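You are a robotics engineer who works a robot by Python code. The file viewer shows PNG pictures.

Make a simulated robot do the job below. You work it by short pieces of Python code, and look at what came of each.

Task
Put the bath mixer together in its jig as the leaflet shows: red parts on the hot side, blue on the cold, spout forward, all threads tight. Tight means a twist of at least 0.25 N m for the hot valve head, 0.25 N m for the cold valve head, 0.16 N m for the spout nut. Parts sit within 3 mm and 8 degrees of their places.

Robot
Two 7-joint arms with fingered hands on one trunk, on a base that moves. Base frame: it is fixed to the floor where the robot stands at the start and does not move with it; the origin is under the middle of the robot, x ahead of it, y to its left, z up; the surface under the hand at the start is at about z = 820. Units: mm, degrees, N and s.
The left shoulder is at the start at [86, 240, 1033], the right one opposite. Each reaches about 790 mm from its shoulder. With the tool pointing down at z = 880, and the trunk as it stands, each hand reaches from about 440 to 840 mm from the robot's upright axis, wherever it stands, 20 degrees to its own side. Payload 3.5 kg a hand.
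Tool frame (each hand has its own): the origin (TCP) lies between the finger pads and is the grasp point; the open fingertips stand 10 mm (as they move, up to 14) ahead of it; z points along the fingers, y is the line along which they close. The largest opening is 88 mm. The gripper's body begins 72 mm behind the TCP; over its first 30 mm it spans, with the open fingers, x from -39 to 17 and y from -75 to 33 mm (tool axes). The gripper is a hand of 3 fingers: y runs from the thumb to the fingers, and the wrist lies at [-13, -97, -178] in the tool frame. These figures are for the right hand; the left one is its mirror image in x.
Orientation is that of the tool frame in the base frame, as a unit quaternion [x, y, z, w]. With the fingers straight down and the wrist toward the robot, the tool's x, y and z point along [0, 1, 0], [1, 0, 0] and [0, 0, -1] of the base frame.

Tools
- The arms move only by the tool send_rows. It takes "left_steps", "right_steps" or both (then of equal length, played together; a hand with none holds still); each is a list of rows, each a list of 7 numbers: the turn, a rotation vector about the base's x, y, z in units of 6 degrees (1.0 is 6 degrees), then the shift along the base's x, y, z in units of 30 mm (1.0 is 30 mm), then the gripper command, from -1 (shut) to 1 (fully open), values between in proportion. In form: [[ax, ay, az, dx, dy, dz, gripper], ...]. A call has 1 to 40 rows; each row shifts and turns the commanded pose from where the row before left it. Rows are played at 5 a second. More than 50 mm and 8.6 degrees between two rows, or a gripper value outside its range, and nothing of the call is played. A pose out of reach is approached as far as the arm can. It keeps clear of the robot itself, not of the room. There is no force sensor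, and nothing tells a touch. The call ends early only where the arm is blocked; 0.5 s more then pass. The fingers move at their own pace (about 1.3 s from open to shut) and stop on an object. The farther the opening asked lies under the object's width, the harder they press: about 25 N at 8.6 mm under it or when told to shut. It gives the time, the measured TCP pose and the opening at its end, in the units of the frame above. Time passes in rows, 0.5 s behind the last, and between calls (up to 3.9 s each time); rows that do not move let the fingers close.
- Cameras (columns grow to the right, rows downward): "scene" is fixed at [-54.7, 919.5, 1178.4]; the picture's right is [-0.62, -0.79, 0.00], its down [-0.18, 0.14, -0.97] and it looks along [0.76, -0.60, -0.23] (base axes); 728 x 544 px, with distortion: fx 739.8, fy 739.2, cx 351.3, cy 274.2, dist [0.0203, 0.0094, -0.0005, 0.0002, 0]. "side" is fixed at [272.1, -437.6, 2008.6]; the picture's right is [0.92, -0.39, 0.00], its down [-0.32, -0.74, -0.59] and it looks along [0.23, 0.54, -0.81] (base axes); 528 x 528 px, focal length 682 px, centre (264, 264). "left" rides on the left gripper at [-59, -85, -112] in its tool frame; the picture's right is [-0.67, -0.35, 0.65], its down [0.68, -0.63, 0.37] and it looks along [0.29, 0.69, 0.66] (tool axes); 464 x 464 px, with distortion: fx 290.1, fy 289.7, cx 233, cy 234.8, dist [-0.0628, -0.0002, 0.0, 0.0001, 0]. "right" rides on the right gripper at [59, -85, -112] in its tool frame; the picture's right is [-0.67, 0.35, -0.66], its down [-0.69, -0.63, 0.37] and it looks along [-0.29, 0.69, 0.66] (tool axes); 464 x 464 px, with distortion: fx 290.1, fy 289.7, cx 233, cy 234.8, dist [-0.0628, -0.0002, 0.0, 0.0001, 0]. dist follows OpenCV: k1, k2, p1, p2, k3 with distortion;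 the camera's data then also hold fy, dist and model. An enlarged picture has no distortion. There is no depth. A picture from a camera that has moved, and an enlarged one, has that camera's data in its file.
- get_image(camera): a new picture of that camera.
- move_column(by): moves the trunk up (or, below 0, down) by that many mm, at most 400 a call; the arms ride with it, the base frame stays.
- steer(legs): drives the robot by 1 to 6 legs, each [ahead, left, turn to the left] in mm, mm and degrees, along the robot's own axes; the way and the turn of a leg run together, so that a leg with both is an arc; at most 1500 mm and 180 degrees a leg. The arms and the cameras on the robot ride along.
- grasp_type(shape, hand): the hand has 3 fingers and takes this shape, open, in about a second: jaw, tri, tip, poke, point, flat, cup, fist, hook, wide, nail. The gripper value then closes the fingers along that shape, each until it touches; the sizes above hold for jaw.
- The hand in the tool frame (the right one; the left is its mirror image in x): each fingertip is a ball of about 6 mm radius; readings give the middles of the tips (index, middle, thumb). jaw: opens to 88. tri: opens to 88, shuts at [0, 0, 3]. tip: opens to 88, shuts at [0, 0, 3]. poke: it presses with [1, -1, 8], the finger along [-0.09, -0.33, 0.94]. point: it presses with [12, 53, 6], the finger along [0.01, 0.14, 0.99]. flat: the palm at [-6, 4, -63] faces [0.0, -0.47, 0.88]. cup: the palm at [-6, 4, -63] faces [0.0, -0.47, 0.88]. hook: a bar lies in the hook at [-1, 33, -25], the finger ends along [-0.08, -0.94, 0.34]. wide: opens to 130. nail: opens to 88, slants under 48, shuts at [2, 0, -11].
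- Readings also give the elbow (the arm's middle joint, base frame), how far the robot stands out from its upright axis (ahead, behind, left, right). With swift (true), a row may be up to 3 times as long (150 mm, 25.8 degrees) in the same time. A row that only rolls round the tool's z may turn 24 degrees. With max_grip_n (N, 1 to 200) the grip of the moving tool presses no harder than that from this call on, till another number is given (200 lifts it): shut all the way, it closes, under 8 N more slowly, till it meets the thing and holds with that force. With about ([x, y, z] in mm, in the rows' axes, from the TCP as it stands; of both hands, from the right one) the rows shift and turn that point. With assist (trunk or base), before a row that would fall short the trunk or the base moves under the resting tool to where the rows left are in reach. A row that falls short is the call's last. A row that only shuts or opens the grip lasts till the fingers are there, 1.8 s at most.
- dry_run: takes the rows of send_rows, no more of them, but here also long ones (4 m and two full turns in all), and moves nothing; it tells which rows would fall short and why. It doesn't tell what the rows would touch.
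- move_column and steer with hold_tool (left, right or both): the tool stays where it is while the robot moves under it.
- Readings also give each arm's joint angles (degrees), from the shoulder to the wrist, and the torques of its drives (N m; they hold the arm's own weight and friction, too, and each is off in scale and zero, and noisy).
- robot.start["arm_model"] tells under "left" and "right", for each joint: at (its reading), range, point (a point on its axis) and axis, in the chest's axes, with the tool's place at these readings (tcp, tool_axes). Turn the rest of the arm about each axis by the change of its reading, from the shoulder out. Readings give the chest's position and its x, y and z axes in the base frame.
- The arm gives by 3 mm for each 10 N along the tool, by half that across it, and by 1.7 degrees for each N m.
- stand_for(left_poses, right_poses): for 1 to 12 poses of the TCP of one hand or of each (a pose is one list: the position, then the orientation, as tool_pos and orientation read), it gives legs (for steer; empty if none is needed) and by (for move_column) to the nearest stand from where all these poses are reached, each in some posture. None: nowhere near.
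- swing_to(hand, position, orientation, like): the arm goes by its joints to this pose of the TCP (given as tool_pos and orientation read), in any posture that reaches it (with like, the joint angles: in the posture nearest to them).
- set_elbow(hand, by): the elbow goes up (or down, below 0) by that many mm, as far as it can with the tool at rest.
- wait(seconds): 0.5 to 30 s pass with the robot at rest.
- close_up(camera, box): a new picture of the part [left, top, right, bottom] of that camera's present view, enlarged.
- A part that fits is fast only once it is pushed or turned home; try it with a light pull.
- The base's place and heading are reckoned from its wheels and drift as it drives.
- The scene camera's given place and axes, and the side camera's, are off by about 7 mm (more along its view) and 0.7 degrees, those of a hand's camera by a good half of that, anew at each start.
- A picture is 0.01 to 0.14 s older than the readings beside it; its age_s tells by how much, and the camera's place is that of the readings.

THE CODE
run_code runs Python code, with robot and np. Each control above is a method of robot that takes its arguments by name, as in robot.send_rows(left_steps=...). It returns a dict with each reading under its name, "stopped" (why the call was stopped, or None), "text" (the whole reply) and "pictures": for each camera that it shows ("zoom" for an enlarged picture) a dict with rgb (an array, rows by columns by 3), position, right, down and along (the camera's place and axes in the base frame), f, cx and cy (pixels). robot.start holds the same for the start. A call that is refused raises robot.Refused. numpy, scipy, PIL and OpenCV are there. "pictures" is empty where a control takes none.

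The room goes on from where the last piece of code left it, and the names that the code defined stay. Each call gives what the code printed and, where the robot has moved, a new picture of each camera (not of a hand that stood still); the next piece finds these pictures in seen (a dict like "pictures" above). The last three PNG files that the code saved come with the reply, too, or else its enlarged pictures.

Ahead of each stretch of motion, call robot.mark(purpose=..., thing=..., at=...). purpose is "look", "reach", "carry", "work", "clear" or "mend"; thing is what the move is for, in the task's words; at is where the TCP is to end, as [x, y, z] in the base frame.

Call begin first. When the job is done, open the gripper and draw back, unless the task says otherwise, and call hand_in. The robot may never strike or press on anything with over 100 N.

Request:
begin()

```text
The code runs in /workdir/runs/start0.
time_s: 0.0
left_tool_pos: [355.3, 400.9, 1068.9]
left_orientation: [0.708, 0.706, 0.0, 0.0]
left_width: 87.6
left_shape: jaw
left_fingertips: [[-4.4, 49.0, 2.2], [9.2, 49.7, 3.9], [0.5, -50.0, 0.7]]
left_joint angles: [-25.3, 89.6, 88.0, 124.5, 140.4, -116.5, 71.0]
left_joint torques: [1.57, 4.9, 2.93, -2.88, -0.23, 0.08, 0.03]
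left_elbow: [67.1, 539.9, 1068.9]
right_tool_pos: [439.1, 52.6, 1093.5]
right_orientation: [0.707, 0.707, -0.001, -0.001]
right_width: 87.2
right_shape: jaw
right_fingertips: [[4.9, 49.1, 1.8], [-9.6, 50.4, 2.7], [-0.8, -49.7, 0.8]]
right_joint angles: [150.6, 41.6, -84.9, 103.3, -113.7, 104.0, -119.2]
right_joint torques: [10.93, 2.94, 4.46, -2.89, -0.23, -0.3, 0.18]
right_elbow: [319.5, -248.4, 1278.8]
trunk travel left (down, up): [-125.0, 330.0]
robot x, y, heading: [3.8, -0.4, -0.0]
stands out: [503.0, 238.0, 610.0, 307.0]
chest position: [57.5, 1.7, 1038.2]
chest axes: [[0.9587, -0.0005, -0.2843], [0.0, 1.0, -0.0017], [0.2843, 0.0016, 0.9587]]
at 0 s; pictures: scene, right, left, side
```

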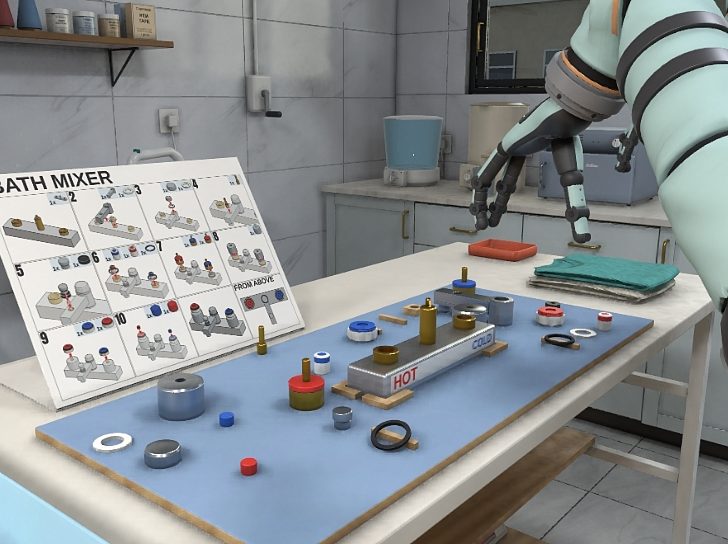

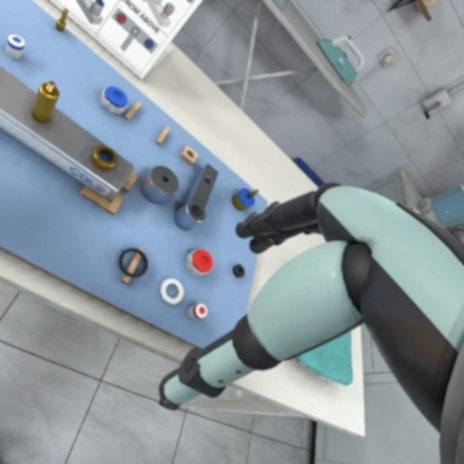

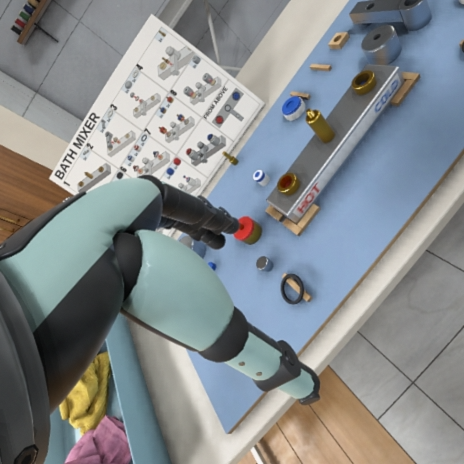

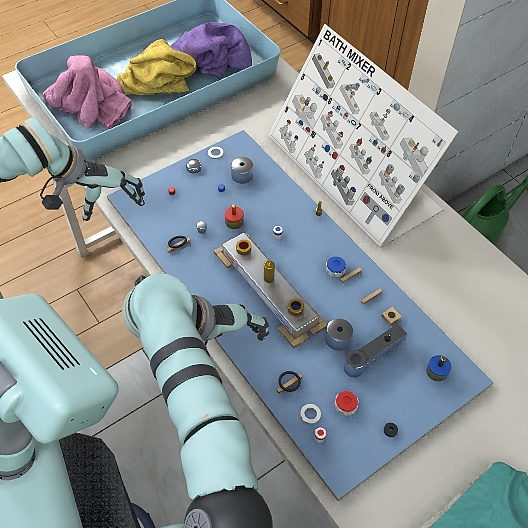

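```python
from PIL import Image
import cv2, json
print(robot.start.keys())
print(robot.start['arm_model'])
def save(p,name):
    Image.fromarray(p['rgb']).save(name)
r=robot.close_up(camera='scene',box=[0,150,320,420]); print(r['text']); z=r['pictures']['zoom']; print(z['rgb'].shape); save(z,'a.png')
r=robot.close_up(camera='side',box=[260,15,470,255]); z=r['pictures']['zoom']; print(z['rgb'].shape); save(z,'b.png')
r=robot.close_up(camera='left',box=[40,10,270,240]); z=r['pictures']['zoom']; print(z['rgb'].shape); save(z,'c.png')
```

```text
dict_keys(['stopped', 'text', 'time_s', 'left_tool_pos', 'left_orientation', 'left_width', 'left_shape', 'left_fingertips', 'left_joint angles', 'left_joint torques', 'left_elbow', 'right_tool_pos', 'right_orientation', 'right_width', 'right_shape', 'right_fingertips', 'right_joint angles', 'right_joint torques', 'right_elbow', 'trunk travel left (down, up)', 'robot x, y, heading', 'stands out', 'chest position', 'chest axes', 'pictures', 'arm_model'])
{'left': {'at': [-25.28, 89.57, 87.98, 124.54, 140.42, -116.47, 70.99], 'range': [[-66.0, 170.0], [-23.0, 147.0], [-147.0, 147.0], [2.0, 144.0], [-164.0, 164.0], [-164.0, 164.0], [-172.0, 172.0]], 'point': [[36.5, 171.3, 0.8], [27.9, 238.1, 2.7], [16.2, 327.7, 4.6], [1.4, 537.7, 35.1], [45.1, 513.3, 117.0], [129.2, 410.1, 258.6], [173.5, 410.2, 226.0]], 'axis': [[0.0014, -0.9549, -0.2971], [0.9054, 0.1273, -0.4049], [0.1298, -0.9913, -0.0213], [0.8906, 0.126, -0.437], [-0.4326, 0.531, -0.7286], [-0.8881, -0.2808, -0.3638], [-0.8055, -0.0014, 0.5926]], 'slides': [False, False, False, False, False, False, False], 'tcp': [272.9, 397.8, 116.0], 'tool_axes': [[0.0003, 1.0, 0.0028], [0.958, -0.0011, 0.2866], [0.2866, 0.0026, -0.958]]}, 'right': {'at': [150.64, 41.65, -84.9, 103.29, -113.7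, 103.98, -119.16], 'range': [[-66.0, 170.0], [-23.0, 147.0], [-147.0, 147.0], [2.0, 144.0], [-164.0, 164.0], [-164.0, 164.0], [-172.0, 172.0]], 'point': [[36.6, -174.7, 0.2], [46.3, -231.2, 35.8], [86.4, -245.8, 115.4], [183.5, -251.6, 304.6], [198.5, -158.5, 322.3], [202.1, 35.1, 305.4], [246.4, 35.3, 272.7]], 'axis': [[-0.0004, -0.9558, 0.294], [0.8731, -0.1437, -0.4659], [0.4437, -0.1623, 0.8814], [-0.8876, 0.0564, 0.4572], [0.0186, 0.9961, -0.0868], [-0.0467, 0.4242, -0.9044], [0.8049, 0.0026, -0.5934]], 'slides': [False, False, False, False, False, False, False], 'tcp': [345.7, 48.4, 162.7], 'tool_axes': [[-0.0013, 1.0, 0.0026], [0.9583, 0.0005, 0.2857], [0.2857, 0.0029, -0.9583]]}}
2.01 times; it has an f, cx and cy of its own
(543, 728, 3)
(528, 528, 3)
(464, 464, 3)
at 0 s; pictures: a.png, b.png, c.png
```

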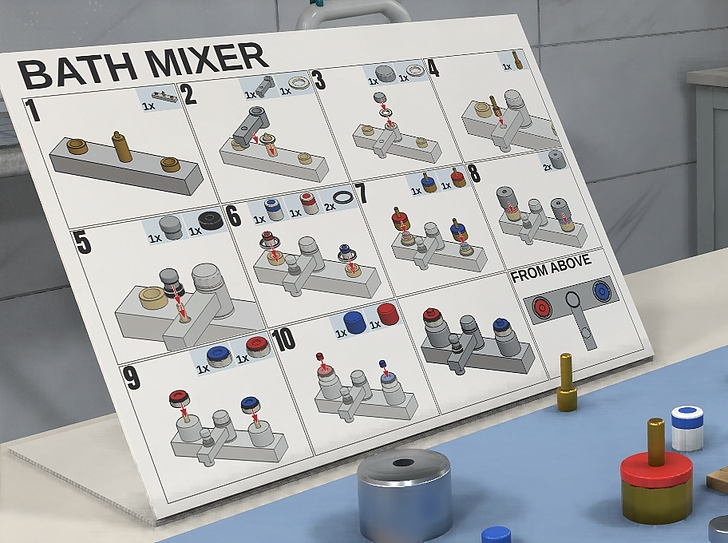

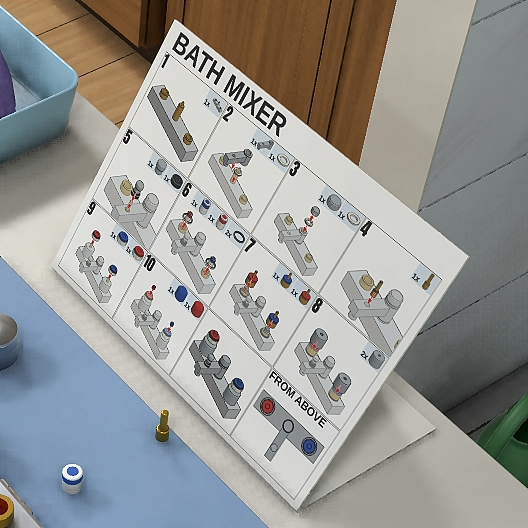

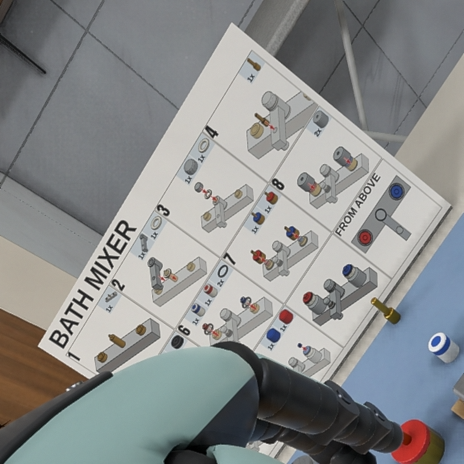

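```python
def zoom(cam,box,name=None):
    r=robot.close_up(camera=cam,box=[int(b) for b in box]); z=r['pictures']['zoom']
    if name: save(z,name)
    return z
zoom('scene',[60,165,180,255],'a.png')
zoom('scene',[135,155,265,250],'b.png')
zoom('scene',[15,235,135,335],'c.png')
```

```text
at 0 s; pictures: a.png, b.png, c.png
```

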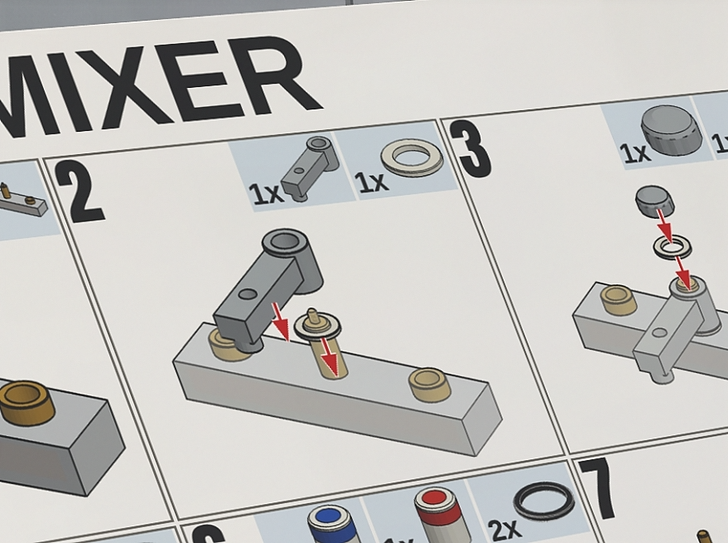

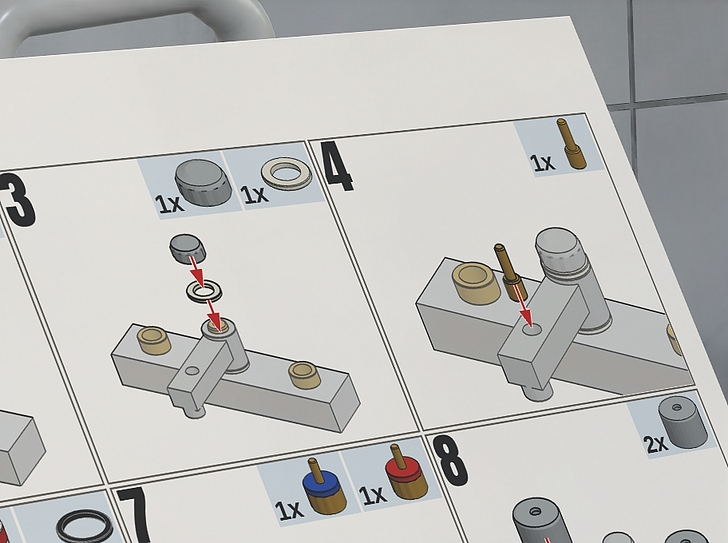

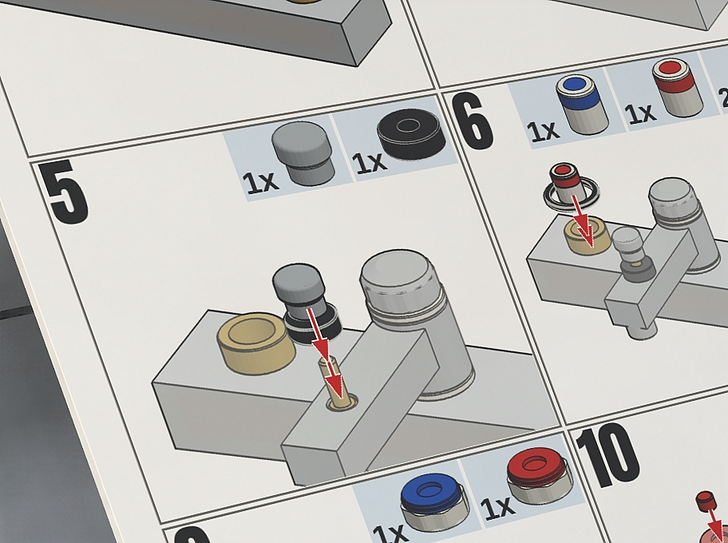

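```python
zoom('scene',[90,225,210,315],'a.png')
zoom('scene',[180,220,300,345],'b.png')
zoom('scene',[40,290,200,400],'c.png')
```

```text
at 0 s; pictures: a.png, b.png, c.png
```

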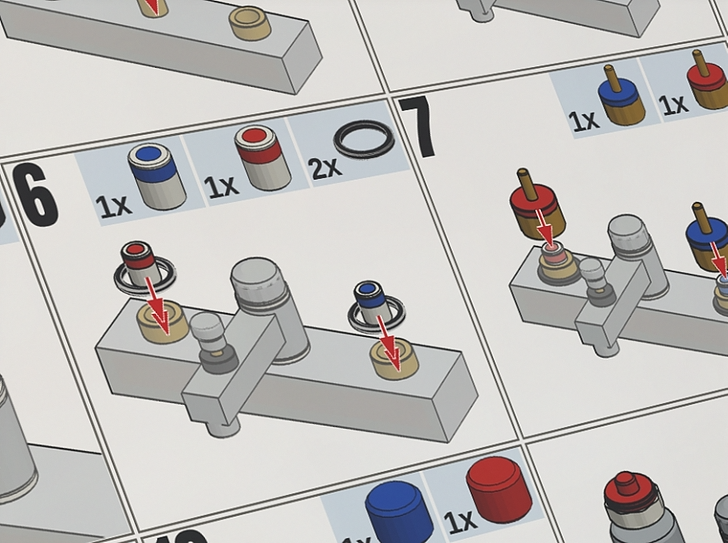

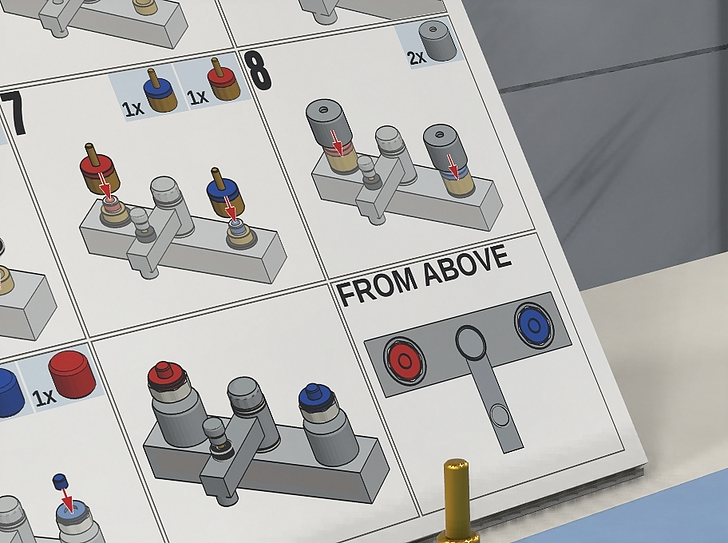

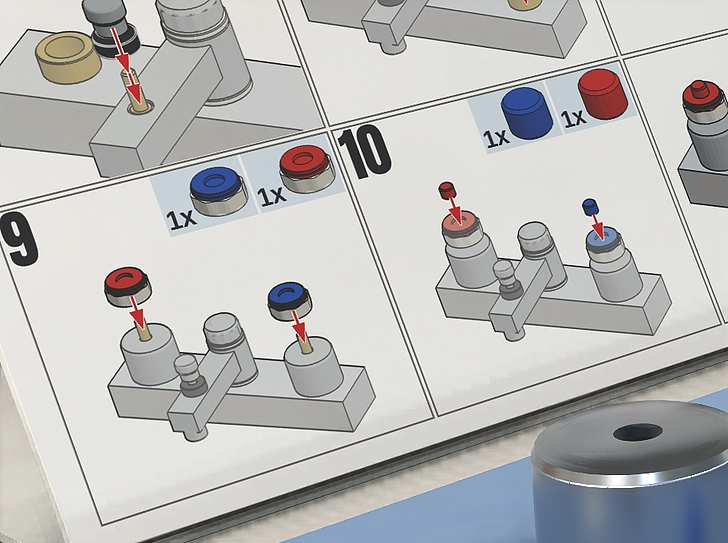

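```python
zoom('scene',[70,350,290,500],'a.png')
zoom('scene',[240,300,460,470],'b.png')
zoom('scene',[420,250,640,380],'c.png')
```

```text
at 0 s; pictures: a.png, b.png, c.png
```

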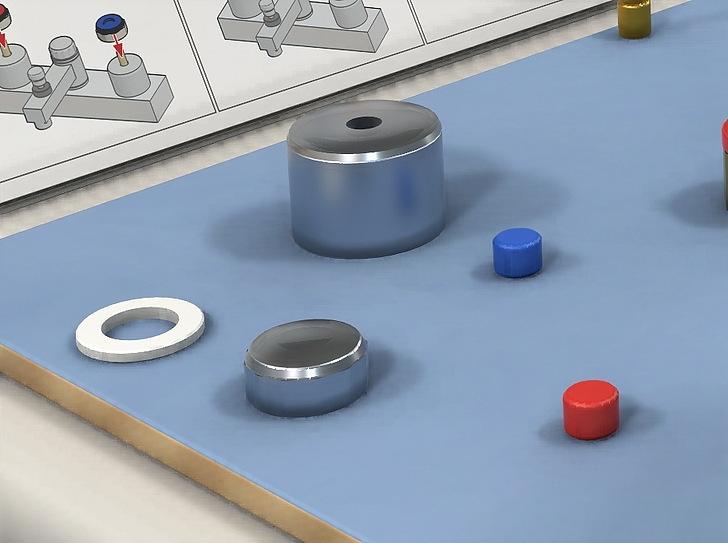

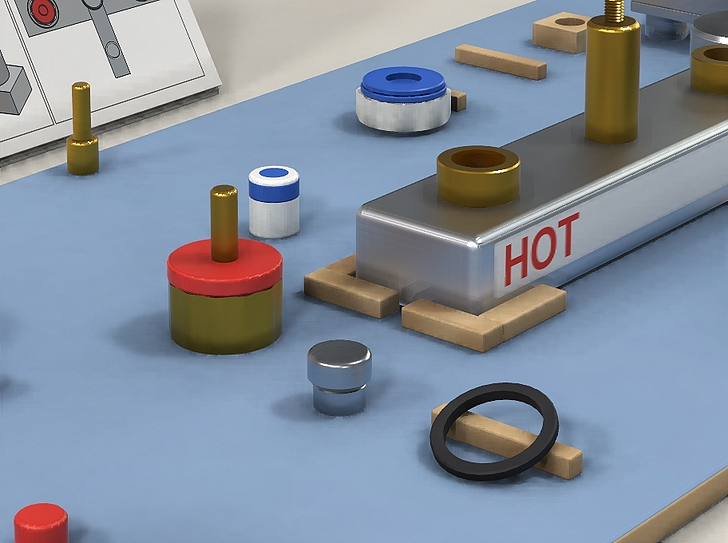

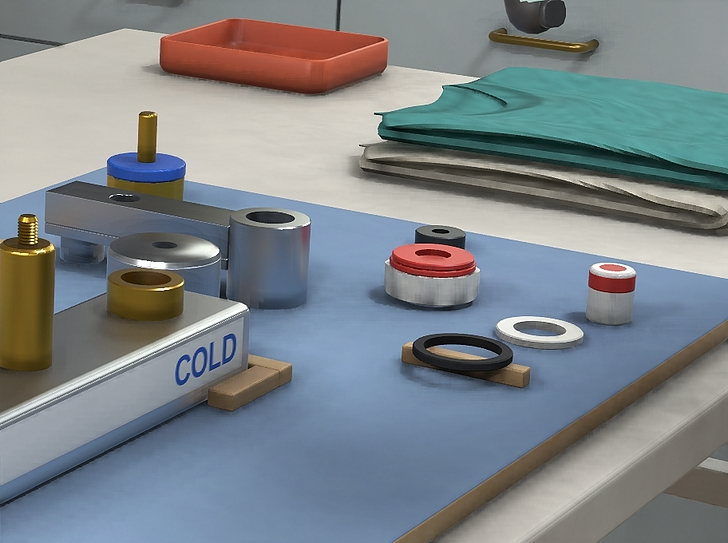

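```python
zoom('side',[155,135,295,275],'a.png')
zoom('side',[200,190,360,350],'b.png')
zoom('side',[265,270,465,470],'c.png')
```

```text
at 0 s; pictures: a.png, b.png, c.png
```

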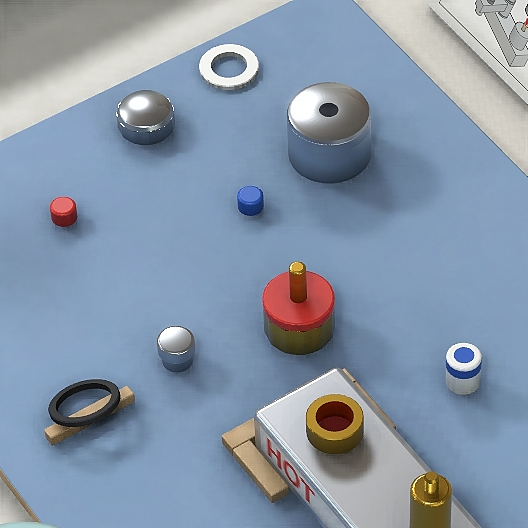

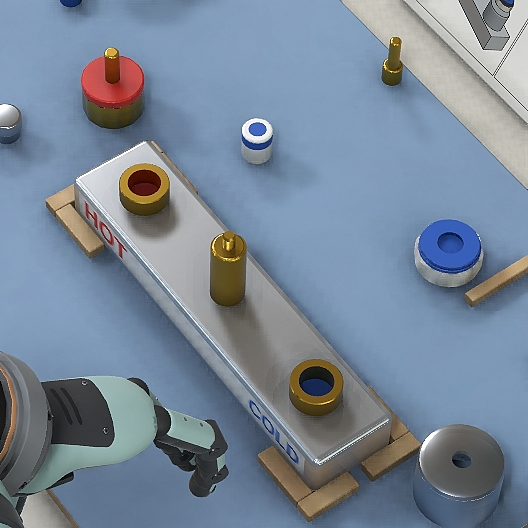

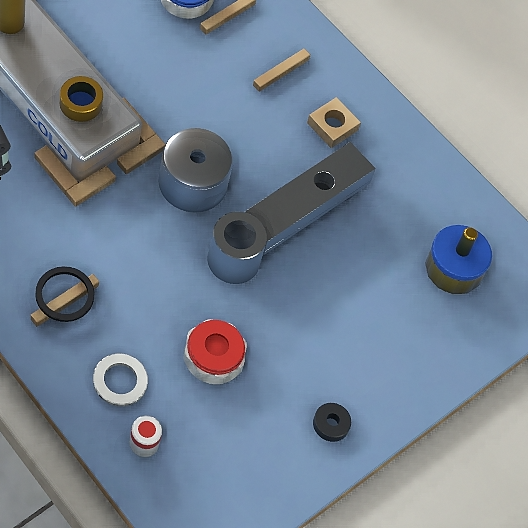

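```python
zoom('right',[130,130,280,280],'a.png')
zoom('right',[105,215,255,335],'b.png')
zoom('left',[215,60,415,260],'c.png')
```

```text
at 0 s; pictures: a.png, b.png, c.png
```

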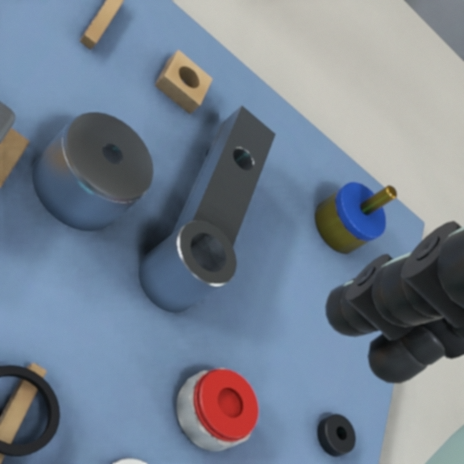

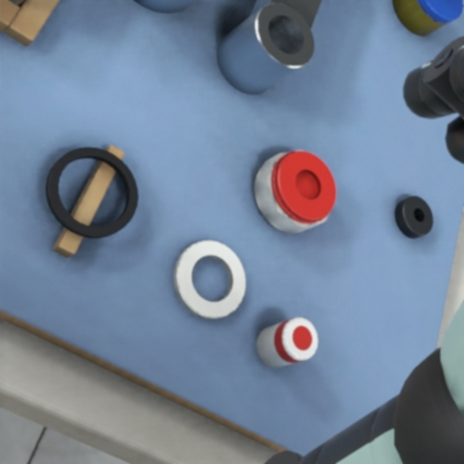

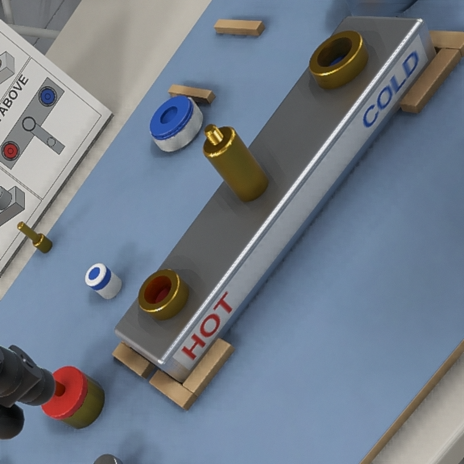

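```python
from scipy.spatial.transform import Rotation as Rot
from scipy.optimize import least_squares
for k,p in robot.start['pictures'].items():
    print(k,{a:b for a,b in p.items() if a!='rgb'})
z=zoom('side',[200,190,360,350]); print({a:b for a,b in z.items() if a!='rgb'})
z=zoom('right',[200,190,360,350]); print({a:b for a,b in z.items() if a!='rgb'})
import os; print(os.listdir('.'))
print(robot.start['text'])
```

```text
scene {'position': array([ -54.7,  919.5, 1178.4]), 'right': array([-0.6184, -0.7859,  0.    ]), 'down': array([-0.182 ,  0.1432, -0.9728]), 'along': array([ 0.7645, -0.6015, -0.2316]), 'f': 739.8, 'cx': 351.3, 'cy': 274.2, 'fy': 739.2, 'dist': array([ 0.0203,  0.0094, -0.0005,  0.0002,  0.    ]), 'model': 'radial', 'age_s': 0.13}
right {'position': array([ 354.9,  109.9, 1206.3]), 'right': array([ 0.3502, -0.6698,  0.6548]), 'down': array([-0.6304, -0.6855, -0.3642]), 'along': array([ 0.6928, -0.2852, -0.6623]), 'f': 290.1, 'cx': 233.0, 'cy': 234.8, 'fy': 289.7, 'dist': array([-0.0628, -0.0002,  0.    ,  0.0001,  0.    ]), 'model': 'radial', 'age_s': 0.109}
left {'position': array([ 269.8,  343. , 1178.9]), 'right': array([-0.3511, -0.67  , -0.654 ]), 'down': array([-0.629 ,  0.6862, -0.3655]), 'along': array([ 0.6936,  0.283 , -0.6624]), 'f': 290.1, 'cx': 233.0, 'cy': 234.8, 'fy': 289.7, 'dist': array([-0.0628, -0.0002,  0.    ,  0.0001,  0.    ]), 'model': 'radial', 'age_s': 0.123}
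side {'position': array([ 272.1, -437.6, 2008.6]), 'right': array([ 0.9191, -0.3941,  0.    ]), 'down': array([-0.3179, -0.7414, -0.591 ]), 'along': array([ 0.2329,  0.5432, -0.8067]), 'f': 682.0, 'cx': 264.0, 'cy': 264.0, 'age_s': 0.115}
{'position': array([ 272.1, -437.6, 2008.6]), 'right': array([ 0.9191, -0.3941,  0.    ]), 'down': array([-0.3179, -0.7414, -0.591 ]), 'along': array([ 0.2329,  0.5432, -0.8067]), 'f': 2250.5, 'cx': 211.2, 'cy': 244.2, 'age_s': 0.115}
{'position': array([ 354.9,  109.9, 1206.3]), 'right': array([ 0.3502, -0.6698,  0.6548]), 'down': array([-0.6304, -0.6855, -0.3642]), 'along': array([ 0.6928, -0.2852, -0.6623]), 'f': 823.1, 'cx': 94.9, 'cy': 128.9, 'age_s': 0.109}
['now.json', '.link', '.new', 'a.png', '.mark', 'c.png', '.shown', 'printed.txt', 'pics', 'b.png']
time_s: 0.0
left_tool_pos: [355.3, 400.9, 1068.9]
left_orientation: [0.708, 0.706, 0.0, 0.0]
left_width: 87.6
left_shape: jaw
left_fingertips: [[-4.4, 49.0, 2.2], [9.2, 49.7, 3.9], [0.5, -50.0, 0.7]]
left_joint angles: [-25.3, 89.6, 88.0, 124.5, 140.4, -116.5, 71.0]
left_joint torques: [1.57, 4.9, 2.93, -2.88, -0.23, 0.08, 0.03]
left_elbow: [67.1, 539.9, 1068.9]
right_tool_pos: [439.1, 52.6, 1093.5]
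right_orientation: [0.707, 0.707, -0.001, -0.001]
right_width: 87.2
right_shape: jaw
right_fingertips: [[4.9, 49.1, 1.8], [-9.6, 50.4, 2.7], [-0.8, -49.7, 0.8]]
right_joint angles: [150.6, 41.6, -84.9, 103.3, -113.7, 104.0, -119.2]
right_joint torques: [10.93, 2.94, 4.46, -2.89, -0.23, -0.3, 0.18]
right_elbow: [319.5, -248.4, 1278.8]
trunk travel left (down, up): [-125.0, 330.0]
robot x, y, heading: [3.8, -0.4, -0.0]
stands out: [503.0, 238.0, 610.0, 307.0]
chest position: [57.5, 1.7, 1038.2]
chest axes: [[0.9587, -0.0005, -0.2843], [0.0, 1.0, -0.0017], [0.2843, 0.0016, 0.9587]]
at 0 s; pictures: 020_zoom.png, 021_zoom.png
```

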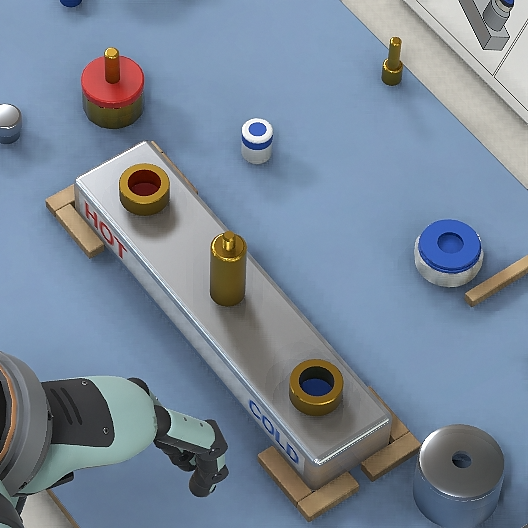

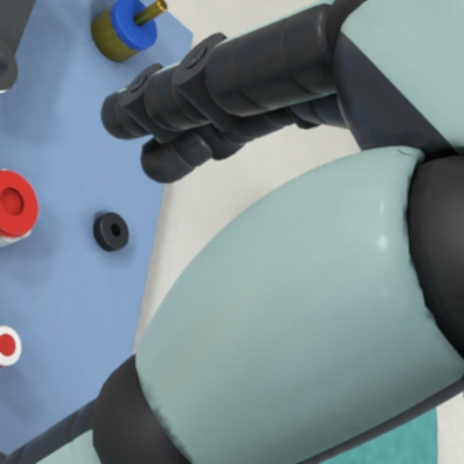

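```python
def camR(p): 
    R=np.array([p['right'],p['down'],p['along']],float)
    U,_,Vt=np.linalg.svd(R); return U@Vt
def proj(p,X):
    X=np.atleast_2d(np.asarray(X,float)); c=(X-p['position'])@camR(p).T
    x=c[:,0]/c[:,2]; y=c[:,1]/c[:,2]
    if 'dist' in p:
        k1,k2,p1,p2,k3=p['dist']; r2=x*x+y*y; s=1+k1*r2+k2*r2**2+k3*r2**3
        x,y=x*s+2*p1*x*y+p2*(r2+2*x*x), y*s+p1*(r2+2*y*y)+2*p2*x*y
    return np.stack([p['f']*x+p['cx'],p.get('fy',p['f'])*y+p['cy']],1)
def ray(p,uv):
    x=(uv[0]-p['cx'])/p['f']; y=(uv[1]-p['cy'])/p.get('fy',p['f'])
    if 'dist' in p:
        q=cv2.undistortPoints(np.array([[[x,y]]],float),np.eye(3),np.array(p['dist'],float)); x,y=q[0,0]
    d=camR(p).T@np.array([x,y,1.]); return np.array(p['position'],float),d/np.linalg.norm(d)
def tri(obs):
    A=np.zeros((3,3));b=np.zeros(3);rs=[ray(p,uv) for p,uv in obs]
    for o,d in rs:
        M=np.eye(3)-np.outer(d,d);A+=M;b+=M@o
    X=np.linalg.solve(A,b)
    return X,[float(np.linalg.norm(np.cross(X-o,d))) for o,d in rs]
def onz(p,uv,z):
    o,d=ray(p,uv); return o+d*(z-o[2])/d[2]
S0=robot.start['pictures']
rough={'washL':((112,441),(216,152)),'nut':((162,447),(194,163)),'slvL':((181,381),(242,164)),'capB':((226,415),(221,186)),'capR':((249,462),(172,190)),
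'vhR':((306,360),(234,206)),'knob':((342,410),(202,225)),'oL':((391,434),(177,242)),'cartB':((322,354),(278,229)),'pin':((261,327),(320,202)),'hdlB':((362,325),(336,263)),
'hot':((386,349),(244,245)),'post':((428,298),(269,262)),'cold':((464,317),(296,305)),'slvR':((470,308),(340,329)),'hub':((502,299),(356,358)),'shole':((457,292),(388,338)),
'vhB':((465,268),(443,358)),'hdlR':((550,310),(347,401)),'seal':((552,302),(391,429)),'oR':((559,340),(290,381)),'washR':((583,333),(311,413)),'cartR':((605,313),(321,433))}
P0={}
np.set_printoptions(precision=2,suppress=True,linewidth=160)
for k,(a,b) in rough.items():
    X,e=tri([(S0['scene'],a),(S0['side'],b)]);P0[k]=X
    print(k,X,np.round(e,1),'L',proj(S0['left'],X)[0].round(0),'R',proj(S0['right'],X)[0].round(0))
```

```text
washL [628.96 688.81 848.98] [4.6 4.6] L [161. 302.] R [-93. -37.]
nut [565.09 664.35 859.97] [4.9 4.9] L [170. 321.] R [-59.  20.]
slvL [660.01 598.22 880.59] [4.7 4.7] L [173. 255.] R [-85. -64.]
capB [598.93 576.94 855.45] [3.8 3.8] L [198. 276.] R [-117.  -30.]
capR [492.8  610.81 855.16] [2.8 2.8] L [203. 339.] R [-26.  83.]
vhR [592.88 477.23 895.36] [2.9 2.9] L [221. 230.] R [-88. -18.]
knob [519.05 482.57 861.74] [2.1 2.1] L [251. 272.] R [-146.   23.]
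oL [456.33 467.78 852.83] [0.7 0.7] L [282. 301.] R [-174.   66.]
cartB [664.41 403.34 866.08] [2.7 2.7] L [248. 181.] R [ 1. 32.]
pin [774.77 425.72 879.53] [3.7 3.7] L [214. 158.] R [54.  2.]
hdlB [740.66 276.35 860.87] [2.3 2.3] L [281. 110.] R [106.  90.]
hot [574.26 374.53 890.72] [2.1 2.1] L [276. 189.] R [-46.  49.]
post [593.28 286.87 933.3 ] [0.2 0.2] L [298. 118.] R [35. 75.]
cold [612.7  200.08 888.26] [1.3 1.3] L [353.  85.] R [ 94. 150.]
slvR [671.54 124.52 874.5 ] [1.5 1.5] L [368.  42.] R [156. 176.]
hub [669.48  55.42 877.15] [1.6 1.6] L [403.   5.] R [189. 208.]
shole [747.84  71.55 874.13] [0.5 0.5] L [361.  10.] R [202. 177.]
vhB [812.44 -13.65 890.69] [1.4 1.4] L [368. -39.] R [252. 189.]
hdlR [622.35  -6.36 857.77] [1. 1.] L [464. -13.] R [196. 259.]
seal [673.84 -81.32 846.28] [1.4 1.4] L [471. -44.] R [235. 269.]
oR [545.2   75.51 846.58] [0. 0.] L [471.  48.] R [123. 261.]
washR [555.16   4.38 840.23] [0.1 0.1] L [505.  10.] R [164. 290.]
cartR [550.98 -44.28 862.48] [1.3 1.3] L [531. -30.] R [195. 311.]
at 0 s; pictures: none, as the robot has not moved
```

```python
SZ={'scene':(728,544),'side':(528,528),'left':(464,464),'right':(464,464)}
def zoom_at(cam,uv,k=6.0,name=None):
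    W,H=SZ[cam];w,h=W/k,H/k
    l=min(max(uv[0]-w/2,0),W-w);t=min(max(uv[1]-h/2,0),H-h)
    return zoom(cam,[round(l),round(t),round(l)+round(w),round(t)+round(h)],name)
Z0={}
for k,(a,b) in rough.items():
    Z0[k,'scene']=zoom_at('scene',(a[0],a[1]+10))
    Z0[k,'side']=zoom_at('side',(b[0],b[1]+5))
Lp={'vhR':(243,228),'knob':(264,263),'oL':(292,289),'cartB':(259,176),'pin':(226,155),'hdlB':(292,106),'hot':(287,183),'post':(310,114),'cold':(364,78),'slvR':(377,41),'hub':(412,6),'capB':(211,266)}
Rp={'cartB':(16,41),'pin':(66,12),'hdlB':(117,96),'post':(52,85),'cold':(105,156),'slvR':(164,180),'hub':(197,212),'shole':(209,180),'vhB':(256,193),'hdlR':(203,261),'seal':(239,271),'oR':(133,263),'washR':(172,291),'cartR':(201,311)}
for k,a in Lp.items(): Z0[k,'left']=zoom_at('left',a)
for k,a in Rp.items(): Z0[k,'right']=zoom_at('right',a)
def crop(z,uv,half=110,s=1,grid=None):
    im=z['rgb'];u0=int(round(uv[0]))-half;v0=int(round(uv[1]))-half
    pad=cv2.copyMakeBorder(im,400,400,400,400,cv2.BORDER_CONSTANT)
    c=pad[v0+400:v0+400+2*half,u0+400:u0+400+2*half].copy()
    if s!=1: c=cv2.resize(c,None,fx=s,fy=s,interpolation=cv2.INTER_CUBIC)
    return c,(u0,v0)
def montage(ims,cols,name):
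    h=max(i.shape[0] for i in ims);w=max(i.shape[1] for i in ims);rows=(len(ims)+cols-1)//cols
    M=np.zeros((rows*h,cols*w,3),np.uint8)
    for i,im in enumerate(ims): M[i//cols*h:i//cols*h+im.shape[0],i%cols*w:i%cols*w+im.shape[1]]=im
    Image.fromarray(M).save(name)
def tozoom(base,uv,z):
    o,d=ray(base,uv); return proj(z,o+1000*d)[0]
OFF={}
def sheet(cam,picks,name,half=100,cols=5):
    ims=[]
    for k,uv in picks.items():
        z=Z0[k,cam]; c,o=crop(z,tozoom(S0[cam],uv,z),half); OFF[k,cam]=o
        cv2.putText(c,k,(3,14),cv2.FONT_HERSHEY_SIMPLEX,0.5,(255,255,0),1); ims.append(c)
    montage(ims,cols,name)
sheet('side',{k:v[1] for k,v in rough.items()},'a.png')
sheet('left',Lp,'b.png');sheet('right',Rp,'c.png')
```

```text
at 0 s; pictures: a.png, b.png, c.png
```

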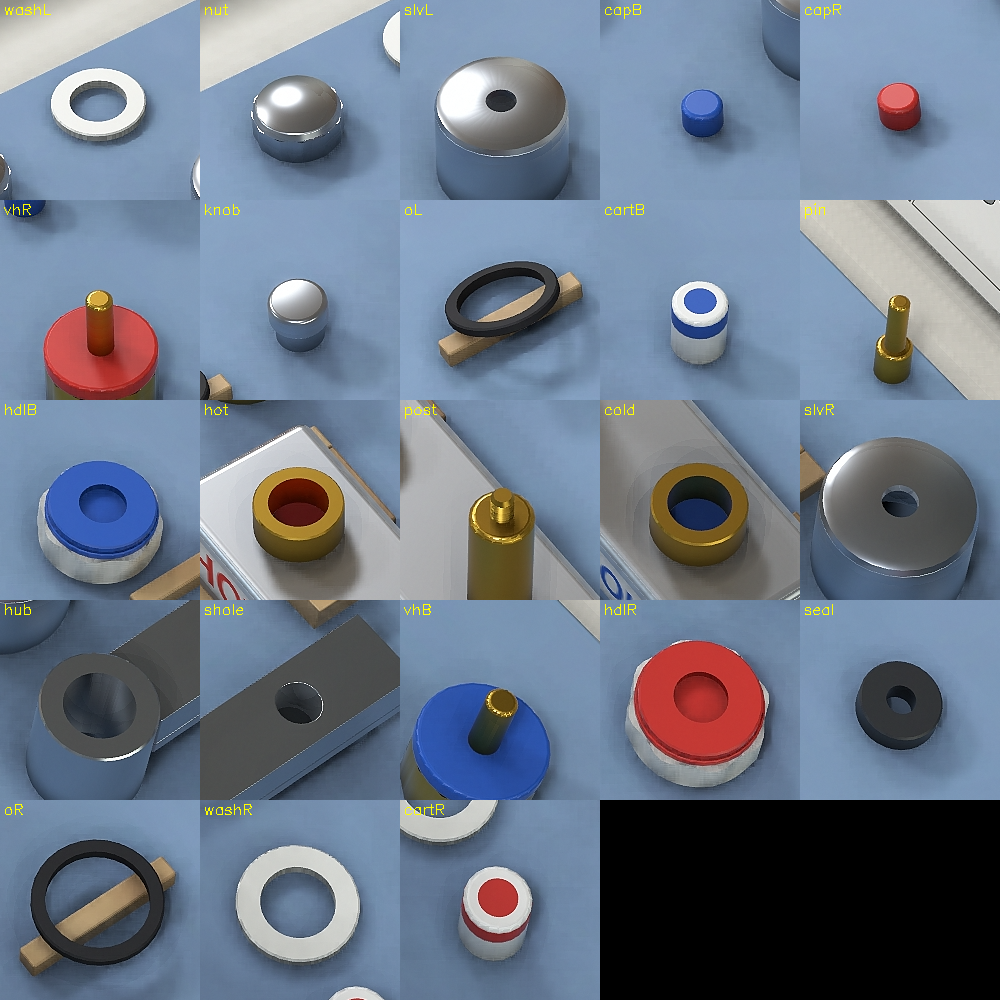

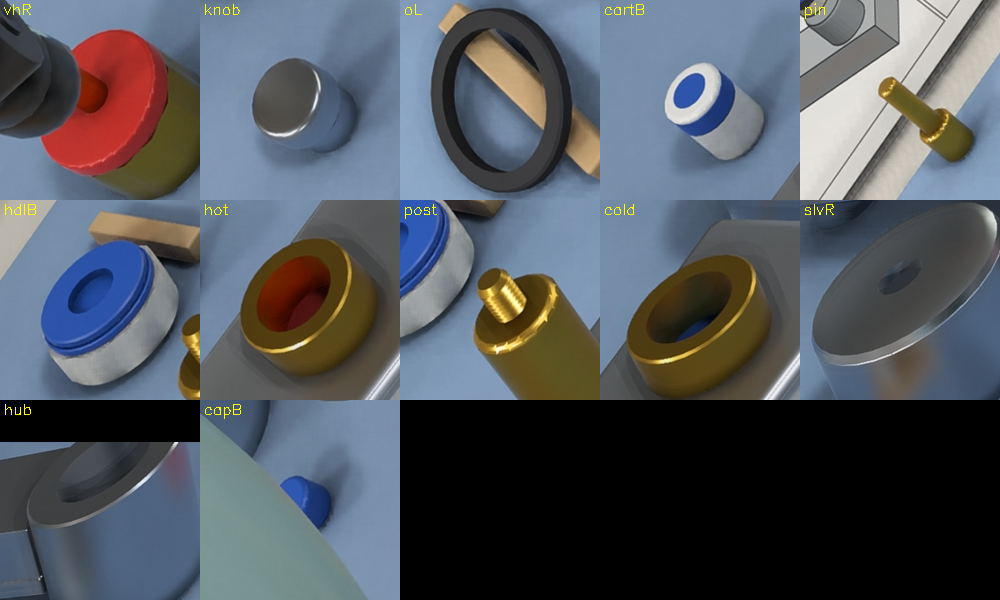

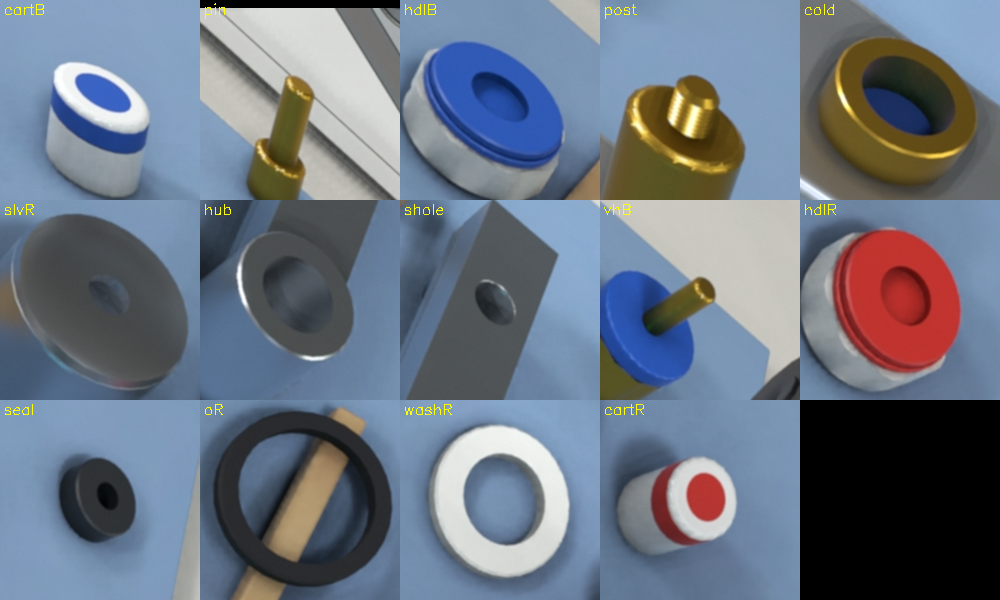

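```python
sheet('scene',{k:v[0] for k,v in rough.items()},'a.png')
def tipsW(r,h):
    R=Rot.from_quat(r[h+'_orientation']); return np.array(r[h+'_tool_pos'])+R.apply(np.array(r[h+'_fingertips']))
ims=[]
for h in ['left','right']:
    T=tipsW(robot.start,h)
    for cam in ['scene','side',h]:
        for i,t in enumerate(T):
            uv=proj(S0[cam],t)[0]
            if not(0<uv[0]<SZ[cam][0] and 0<uv[1]<SZ[cam][1]): continue
            z=zoom_at(cam,uv); Z0[h[0]+'t%d'%i,cam]=z
            c,o=crop(z,proj(z,t)[0],100); OFF[h[0]+'t%d'%i,cam]=o
            cv2.circle(c,(100,100),int(6*z['f']/np.dot(t-z['position'],z['along'])),(0,255,0),1)
            cv2.putText(c,h[0]+'t%d '%i+cam,(3,14),cv2.FONT_HERSHEY_SIMPLEX,0.5,(255,255,0),1); ims.append(c)
montage(ims,5,'b.png')
```

```text
at 0 s; pictures: a.png, b.png
```

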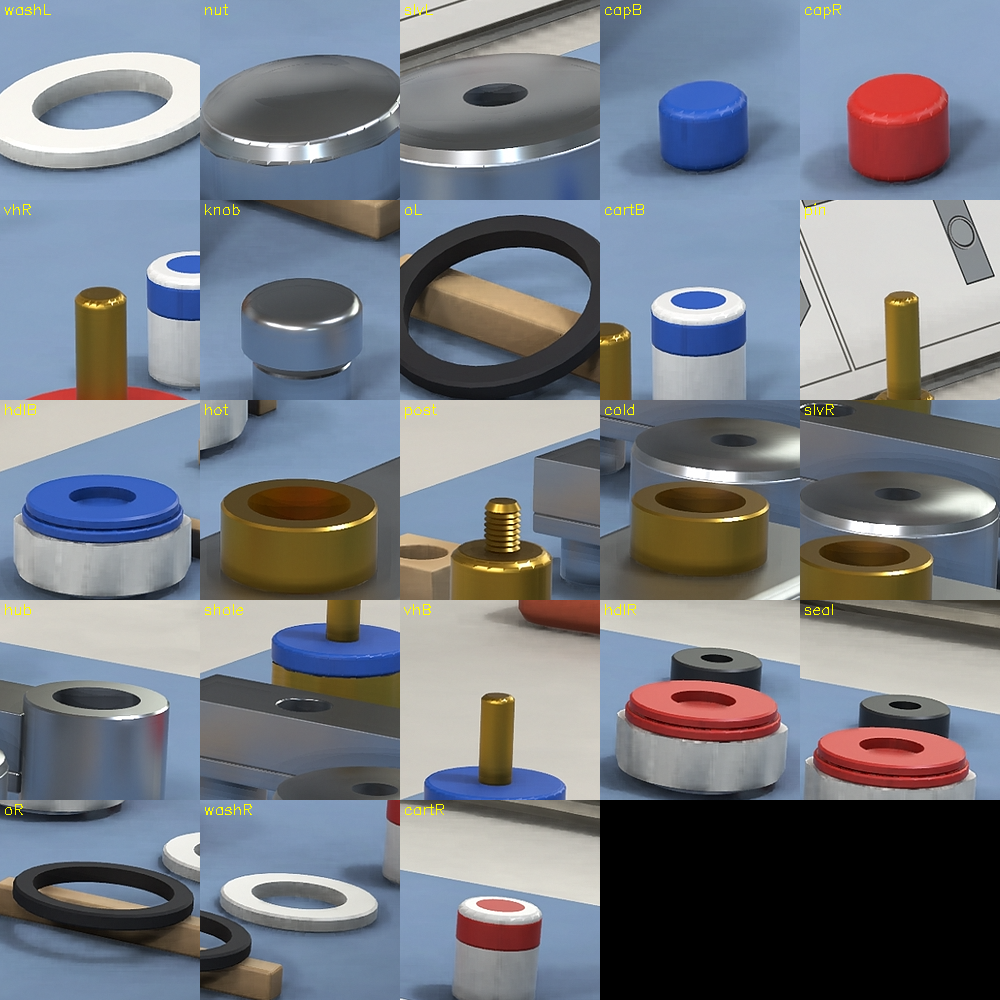

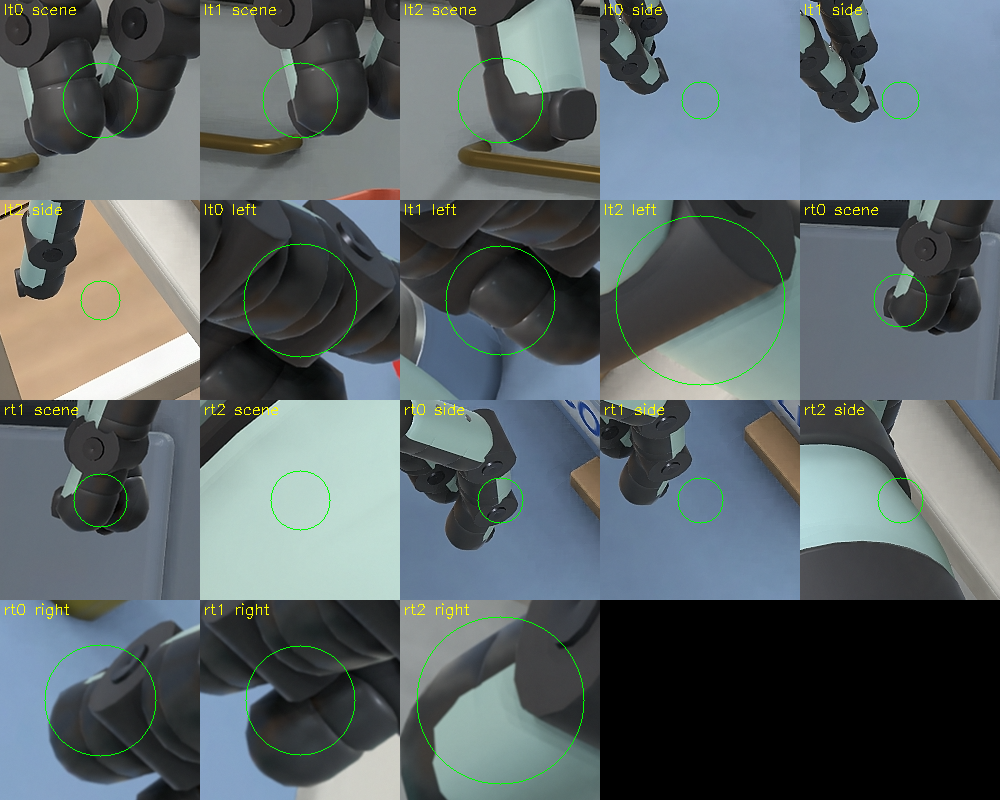

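```python
OBS=[] # name,cam,meta,uv,sigma(px)
def meta(z): return {a:b for a,b in z.items() if a!='rgb'}
def addsheet(cam,d,sig=1.5):
    for k,(u,v) in d.items():
        o=OFF[k,cam]; OBS.append((k,cam,meta(Z0[k,cam]),np.array([o[0]+u%200,o[1]+v%200]),sig))
addsheet('side',dict(washL=(98.5,101.5),nut=(297,104),slvL=(501,100.5),capB=(702.5,103.5),capR=(898.5,97),vhR=(98.5,298.5),knob=(298,300),cartB=(700,300.5),pin=(900,302),hdlB=(102.5,503),hot=(298.5,502),post=(502,496),cold=(699.5,503),slvR=(900,500.5),hub=(99.5,705),shole=(299,702.5),vhB=(502,702),hdlR=(701,697),seal=(901,699),oR=(97.5,900),washR=(297.5,902),cartR=(498,897.5)))
addsheet('scene',dict(washL=(102.5,98.5),nut=(301,98),slvL=(495.5,94),capB=(702.5,97),capR=(897,94),vhR=(100,294),knob=(301,300),cartB=(698.5,299.5),pin=(901,295.5),hdlB=(103,494),hot=(299.5,501),post=(503,501),cold=(700,498),slvR=(900,494),hub=(96.5,698),shole=(302,704.5),vhB=(497.5,697),hdlR=(703,698),seal=(904.5,705),oR=(104,891),washR=(298.5,897),cartR=(500,905.5)))
addsheet('left',dict(knob=(285,98),cartB=(690,91),pin=(888,86),hdlB=(90.5,291),hot=(294,293.5),post=(490.5,280.5),cold=(690,306),slvR=(900,276)),2)
addsheet('right',dict(cartB=(103,92),pin=(299,86),hdlB=(501,97),post=(698.5,86.5),cold=(908.5,93),slvR=(108.5,294),hub=(298,294),shole=(495,302),vhB=(704,290),hdlR=(906,295.5),seal=(108,496),washR=(504,498.5),cartR=(706,497)),2)
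FIX={}
for h in ['left','right']:
    for i,t in enumerate(tipsW(robot.start,h)): FIX[h[0]+'t%d'%i]=t
addsheet('scene',dict(lt0=(135,103),lt1=(325,103),lt2=(533,110),rt0=(922,307)),10)
addsheet('side',dict(lt0=(645,80),lt2=(44,280),rt0=(434,480),rt1=(639,482)),6)
CAMS=['scene','side','left','right']
CORR={c:np.zeros(6) for c in CAMS}
def cor(p,cam,c=None):
    c=CORR[cam] if c is None else c
    R=camR(p); q=dict(p)
    q['position']=np.array(p['position'])+R.T@c[:3]
    R2=Rot.from_rotvec(np.radians(c[3:])).as_matrix()@R
    q['right'],q['down'],q['along']=R2
    return q
SAMEZ=[('washL','washR'),('hdlB','hdlR'),('cartB','cartR'),('vhB','vhR'),('slvL','slvR'),('capB','capR'),('hot','cold')]
P=dict(P0)
def BA(verbose=True):
    names=sorted({o[0] for o in OBS if o[0] not in FIX})
    x0=np.concatenate([CORR[c] for c in CAMS]+[P[n] for n in names])
    def un(x): 
        d={n:x[24+3*i:27+3*i] for i,n in enumerate(names)}; d.update(FIX)
        return {c:x[6*i:6*i+6] for i,c in enumerate(CAMS)},d
    def f(x):
        C,Q=un(x);r=[]
        for n,cam,m,uv,s in OBS: r+=list((proj(cor(m,cam,C[cam]),Q[n])[0]-uv)/s)
        for c in CAMS:
            k=1 if c in('scene','side') else .55
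            r+=list(C[c][:3]/(k*np.array([5,5,8])))+list(C[c][3:]/(k*.5))
        for a,b in SAMEZ:
            if a in Q and b in Q: r.append((Q[a][2]-Q[b][2])/.3)
        return np.array(r)
    s=least_squares(f,x0,loss='soft_l1',f_scale=2)
    C,Q=un(s.x);CORR.update(C);P.update({n:Q[n] for n in names})
    cov=np.linalg.inv(s.jac.T@s.jac);sd=np.sqrt(np.diag(cov))
    if verbose:
        for i,c in enumerate(CAMS): print(c,C[c],sd[6*i:6*i+6])
        for i,n in enumerate(names): print(n,Q[n],sd[24+3*i:27+3*i],[(o[1],(proj(cor(o[2],o[1]),Q[n])[0]-o[3]).round(1).tolist()) for o in OBS if o[0]==n])
        for n in FIX: print(n,[(o[1],(proj(cor(o[2],o[1]),Q[n])[0]-o[3]).round(1).tolist()) for o in OBS if o[0]==n])
BA()
```

```text
scene [-6.67  1.21 -1.38 -0.15 -0.14  0.04] [2.08 1.24 3.6  0.09 0.15 0.07]
side [ 4.22 -4.73 -1.34  0.53 -0.6   0.1 ] [3.38 2.71 4.4  0.12 0.16 0.15]
left [-6.43 -1.62 -1.06  0.08  0.58  0.36] [1.61 1.53 1.47 0.17 0.19 0.13]
right [ 0.32 -1.58 -0.21  0.   -0.18  0.23] [1.36 1.23 1.19 0.15 0.15 0.11]
capB [618.9  567.84 844.64] [1.64 1.81 1.34] [('side', [-0.3, 0.1]), ('scene', [-0.1, -0.3])]
capR [511.51 603.8  844.69] [1.41 1.79 1.33] [('side', [0.3, -0.2]), ('scene', [0.1, 0.3])]
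cartB [682.75 393.18 858.35] [1.53 1.47 1.27] [('side', [0.5, 0.4]), ('scene', [-0.2, -0.4]), ('left', [0.4, 0.5]), ('right', [-0.6, 0.2])]
cartR [563.54 -56.7  858.34] [1.38 1.47 1.27] [('side', [-0.1, -0.0]), ('scene', [0.2, 0.1]), ('right', [0.2, -0.4])]
cold [627.96 187.5  883.44] [1.29 1.18 1.16] [('side', [0.0, -0.3]), ('scene', [0.6, 0.2]), ('left', [-1.3, 0.3]), ('right', [0.4, 0.6])]
hdlB [758.68 263.41 855.5 ] [1.79 1.43 1.34] [('side', [0.6, 0.1]), ('scene', [0.0, 0.3]), ('left', [0.3, -0.4]), ('right', [-0.9, -0.3])]
hdlR [636.06 -19.69 855.45] [1.52 1.47 1.33] [('side', [-0.1, -0.4]), ('scene', [0.4, 0.1]), ('right', [0.5, -0.3])]
hot [590.57 363.91 883.43] [1.21 1.26 1.15] [('side', [-0.2, -0.1]), ('scene', [0.0, 0.1]), ('left', [-0.2, -0.5])]
hub [684.46  41.95 873.27] [1.59 1.41 1.3 ] [('side', [-0.2, 0.3]), ('scene', [-0.2, -0.1]), ('right', [0.1, -0.1])]
knob [535.99 473.08 852.7 ] [1.22 1.44 1.25] [('side', [-0.1, -0.0]), ('scene', [-0.1, -0.1]), ('left', [0.4, 0.1])]
nut [583.97 657.68 847.92] [1.7  2.05 1.37] [('side', [-0.1, 0.3]), ('scene', [-0.1, -0.1])]
oR [558.08  61.91 844.29] [1.26 1.25 1.3 ] [('side', [-0.3, 0.5]), ('scene', [-0.4, -0.2])]
pin [793.61 415.67 872.78] [1.94 1.7  1.35] [('side', [-0.2, -0.2]), ('scene', [0.2, -0.1]), ('left', [-1.3, 1.0]), ('right', [0.7, 0.8])]
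post [609.26 275.78 928.68] [1.16 1.16 1.05] [('side', [0.1, -0.4]), ('scene', [0.3, 0.8]), ('left', [0.2, -1.0]), ('right', [0.0, -0.8])]
seal [687.61 -95.36 842.35] [1.8  1.73 1.45] [('side', [0.1, 0.0]), ('scene', [0.0, -0.1]), ('right', [-0.2, 0.0])]
shole [763.29  58.59 869.18] [1.87 1.52 1.39] [('side', [0.5, -0.7]), ('scene', [0.6, 0.3]), ('right', [-0.4, 0.0])]
slvL [680.39 591.05 871.2 ] [1.79 1.97 1.27] [('side', [-0.3, 0.1]), ('scene', [-0.1, -0.5])]
slvR [686.93 111.68 871.28] [1.55 1.33 1.27] [('side', [-0.5, 1.0]), ('scene', [-1.5, -0.3]), ('left', [0.7, 0.1]), ('right', [-0.1, 0.6])]
vhB [828.69 -27.09 888.25] [2.17 1.76 1.28] [('side', [-0.3, -0.3]), ('scene', [0.3, 0.0]), ('right', [1.2, -0.5])]
vhR [610.46 467.95 888.34] [1.39 1.52 1.21] [('side', [0.1, 0.4]), ('scene', [-0.1, 0.3])]
washL [649.23 682.89 836.88] [1.9  2.24 1.38] [('side', [0.2, 0.0]), ('scene', [0.0, 0.2])]
washR [568.27  -9.17 836.82] [1.37 1.38 1.35] [('side', [0.1, 0.1]), ('scene', [0.0, -0.6]), ('right', [-0.6, 0.0])]
lt0 [('scene', [-5.2, 1.8]), ('side', [-1.9, -3.9])]
lt1 [('scene', [5.5, 2.0])]
lt2 [('scene', [0.4, -6.0]), ('side', [-2.8, -3.7])]
rt0 [('scene', [-6.3, 2.0]), ('side', [5.6, 0.1])]
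rt1 [('side', [1.3, -1.9])]
rt2 []
at 0 s; pictures: none, as the robot has not moved
```

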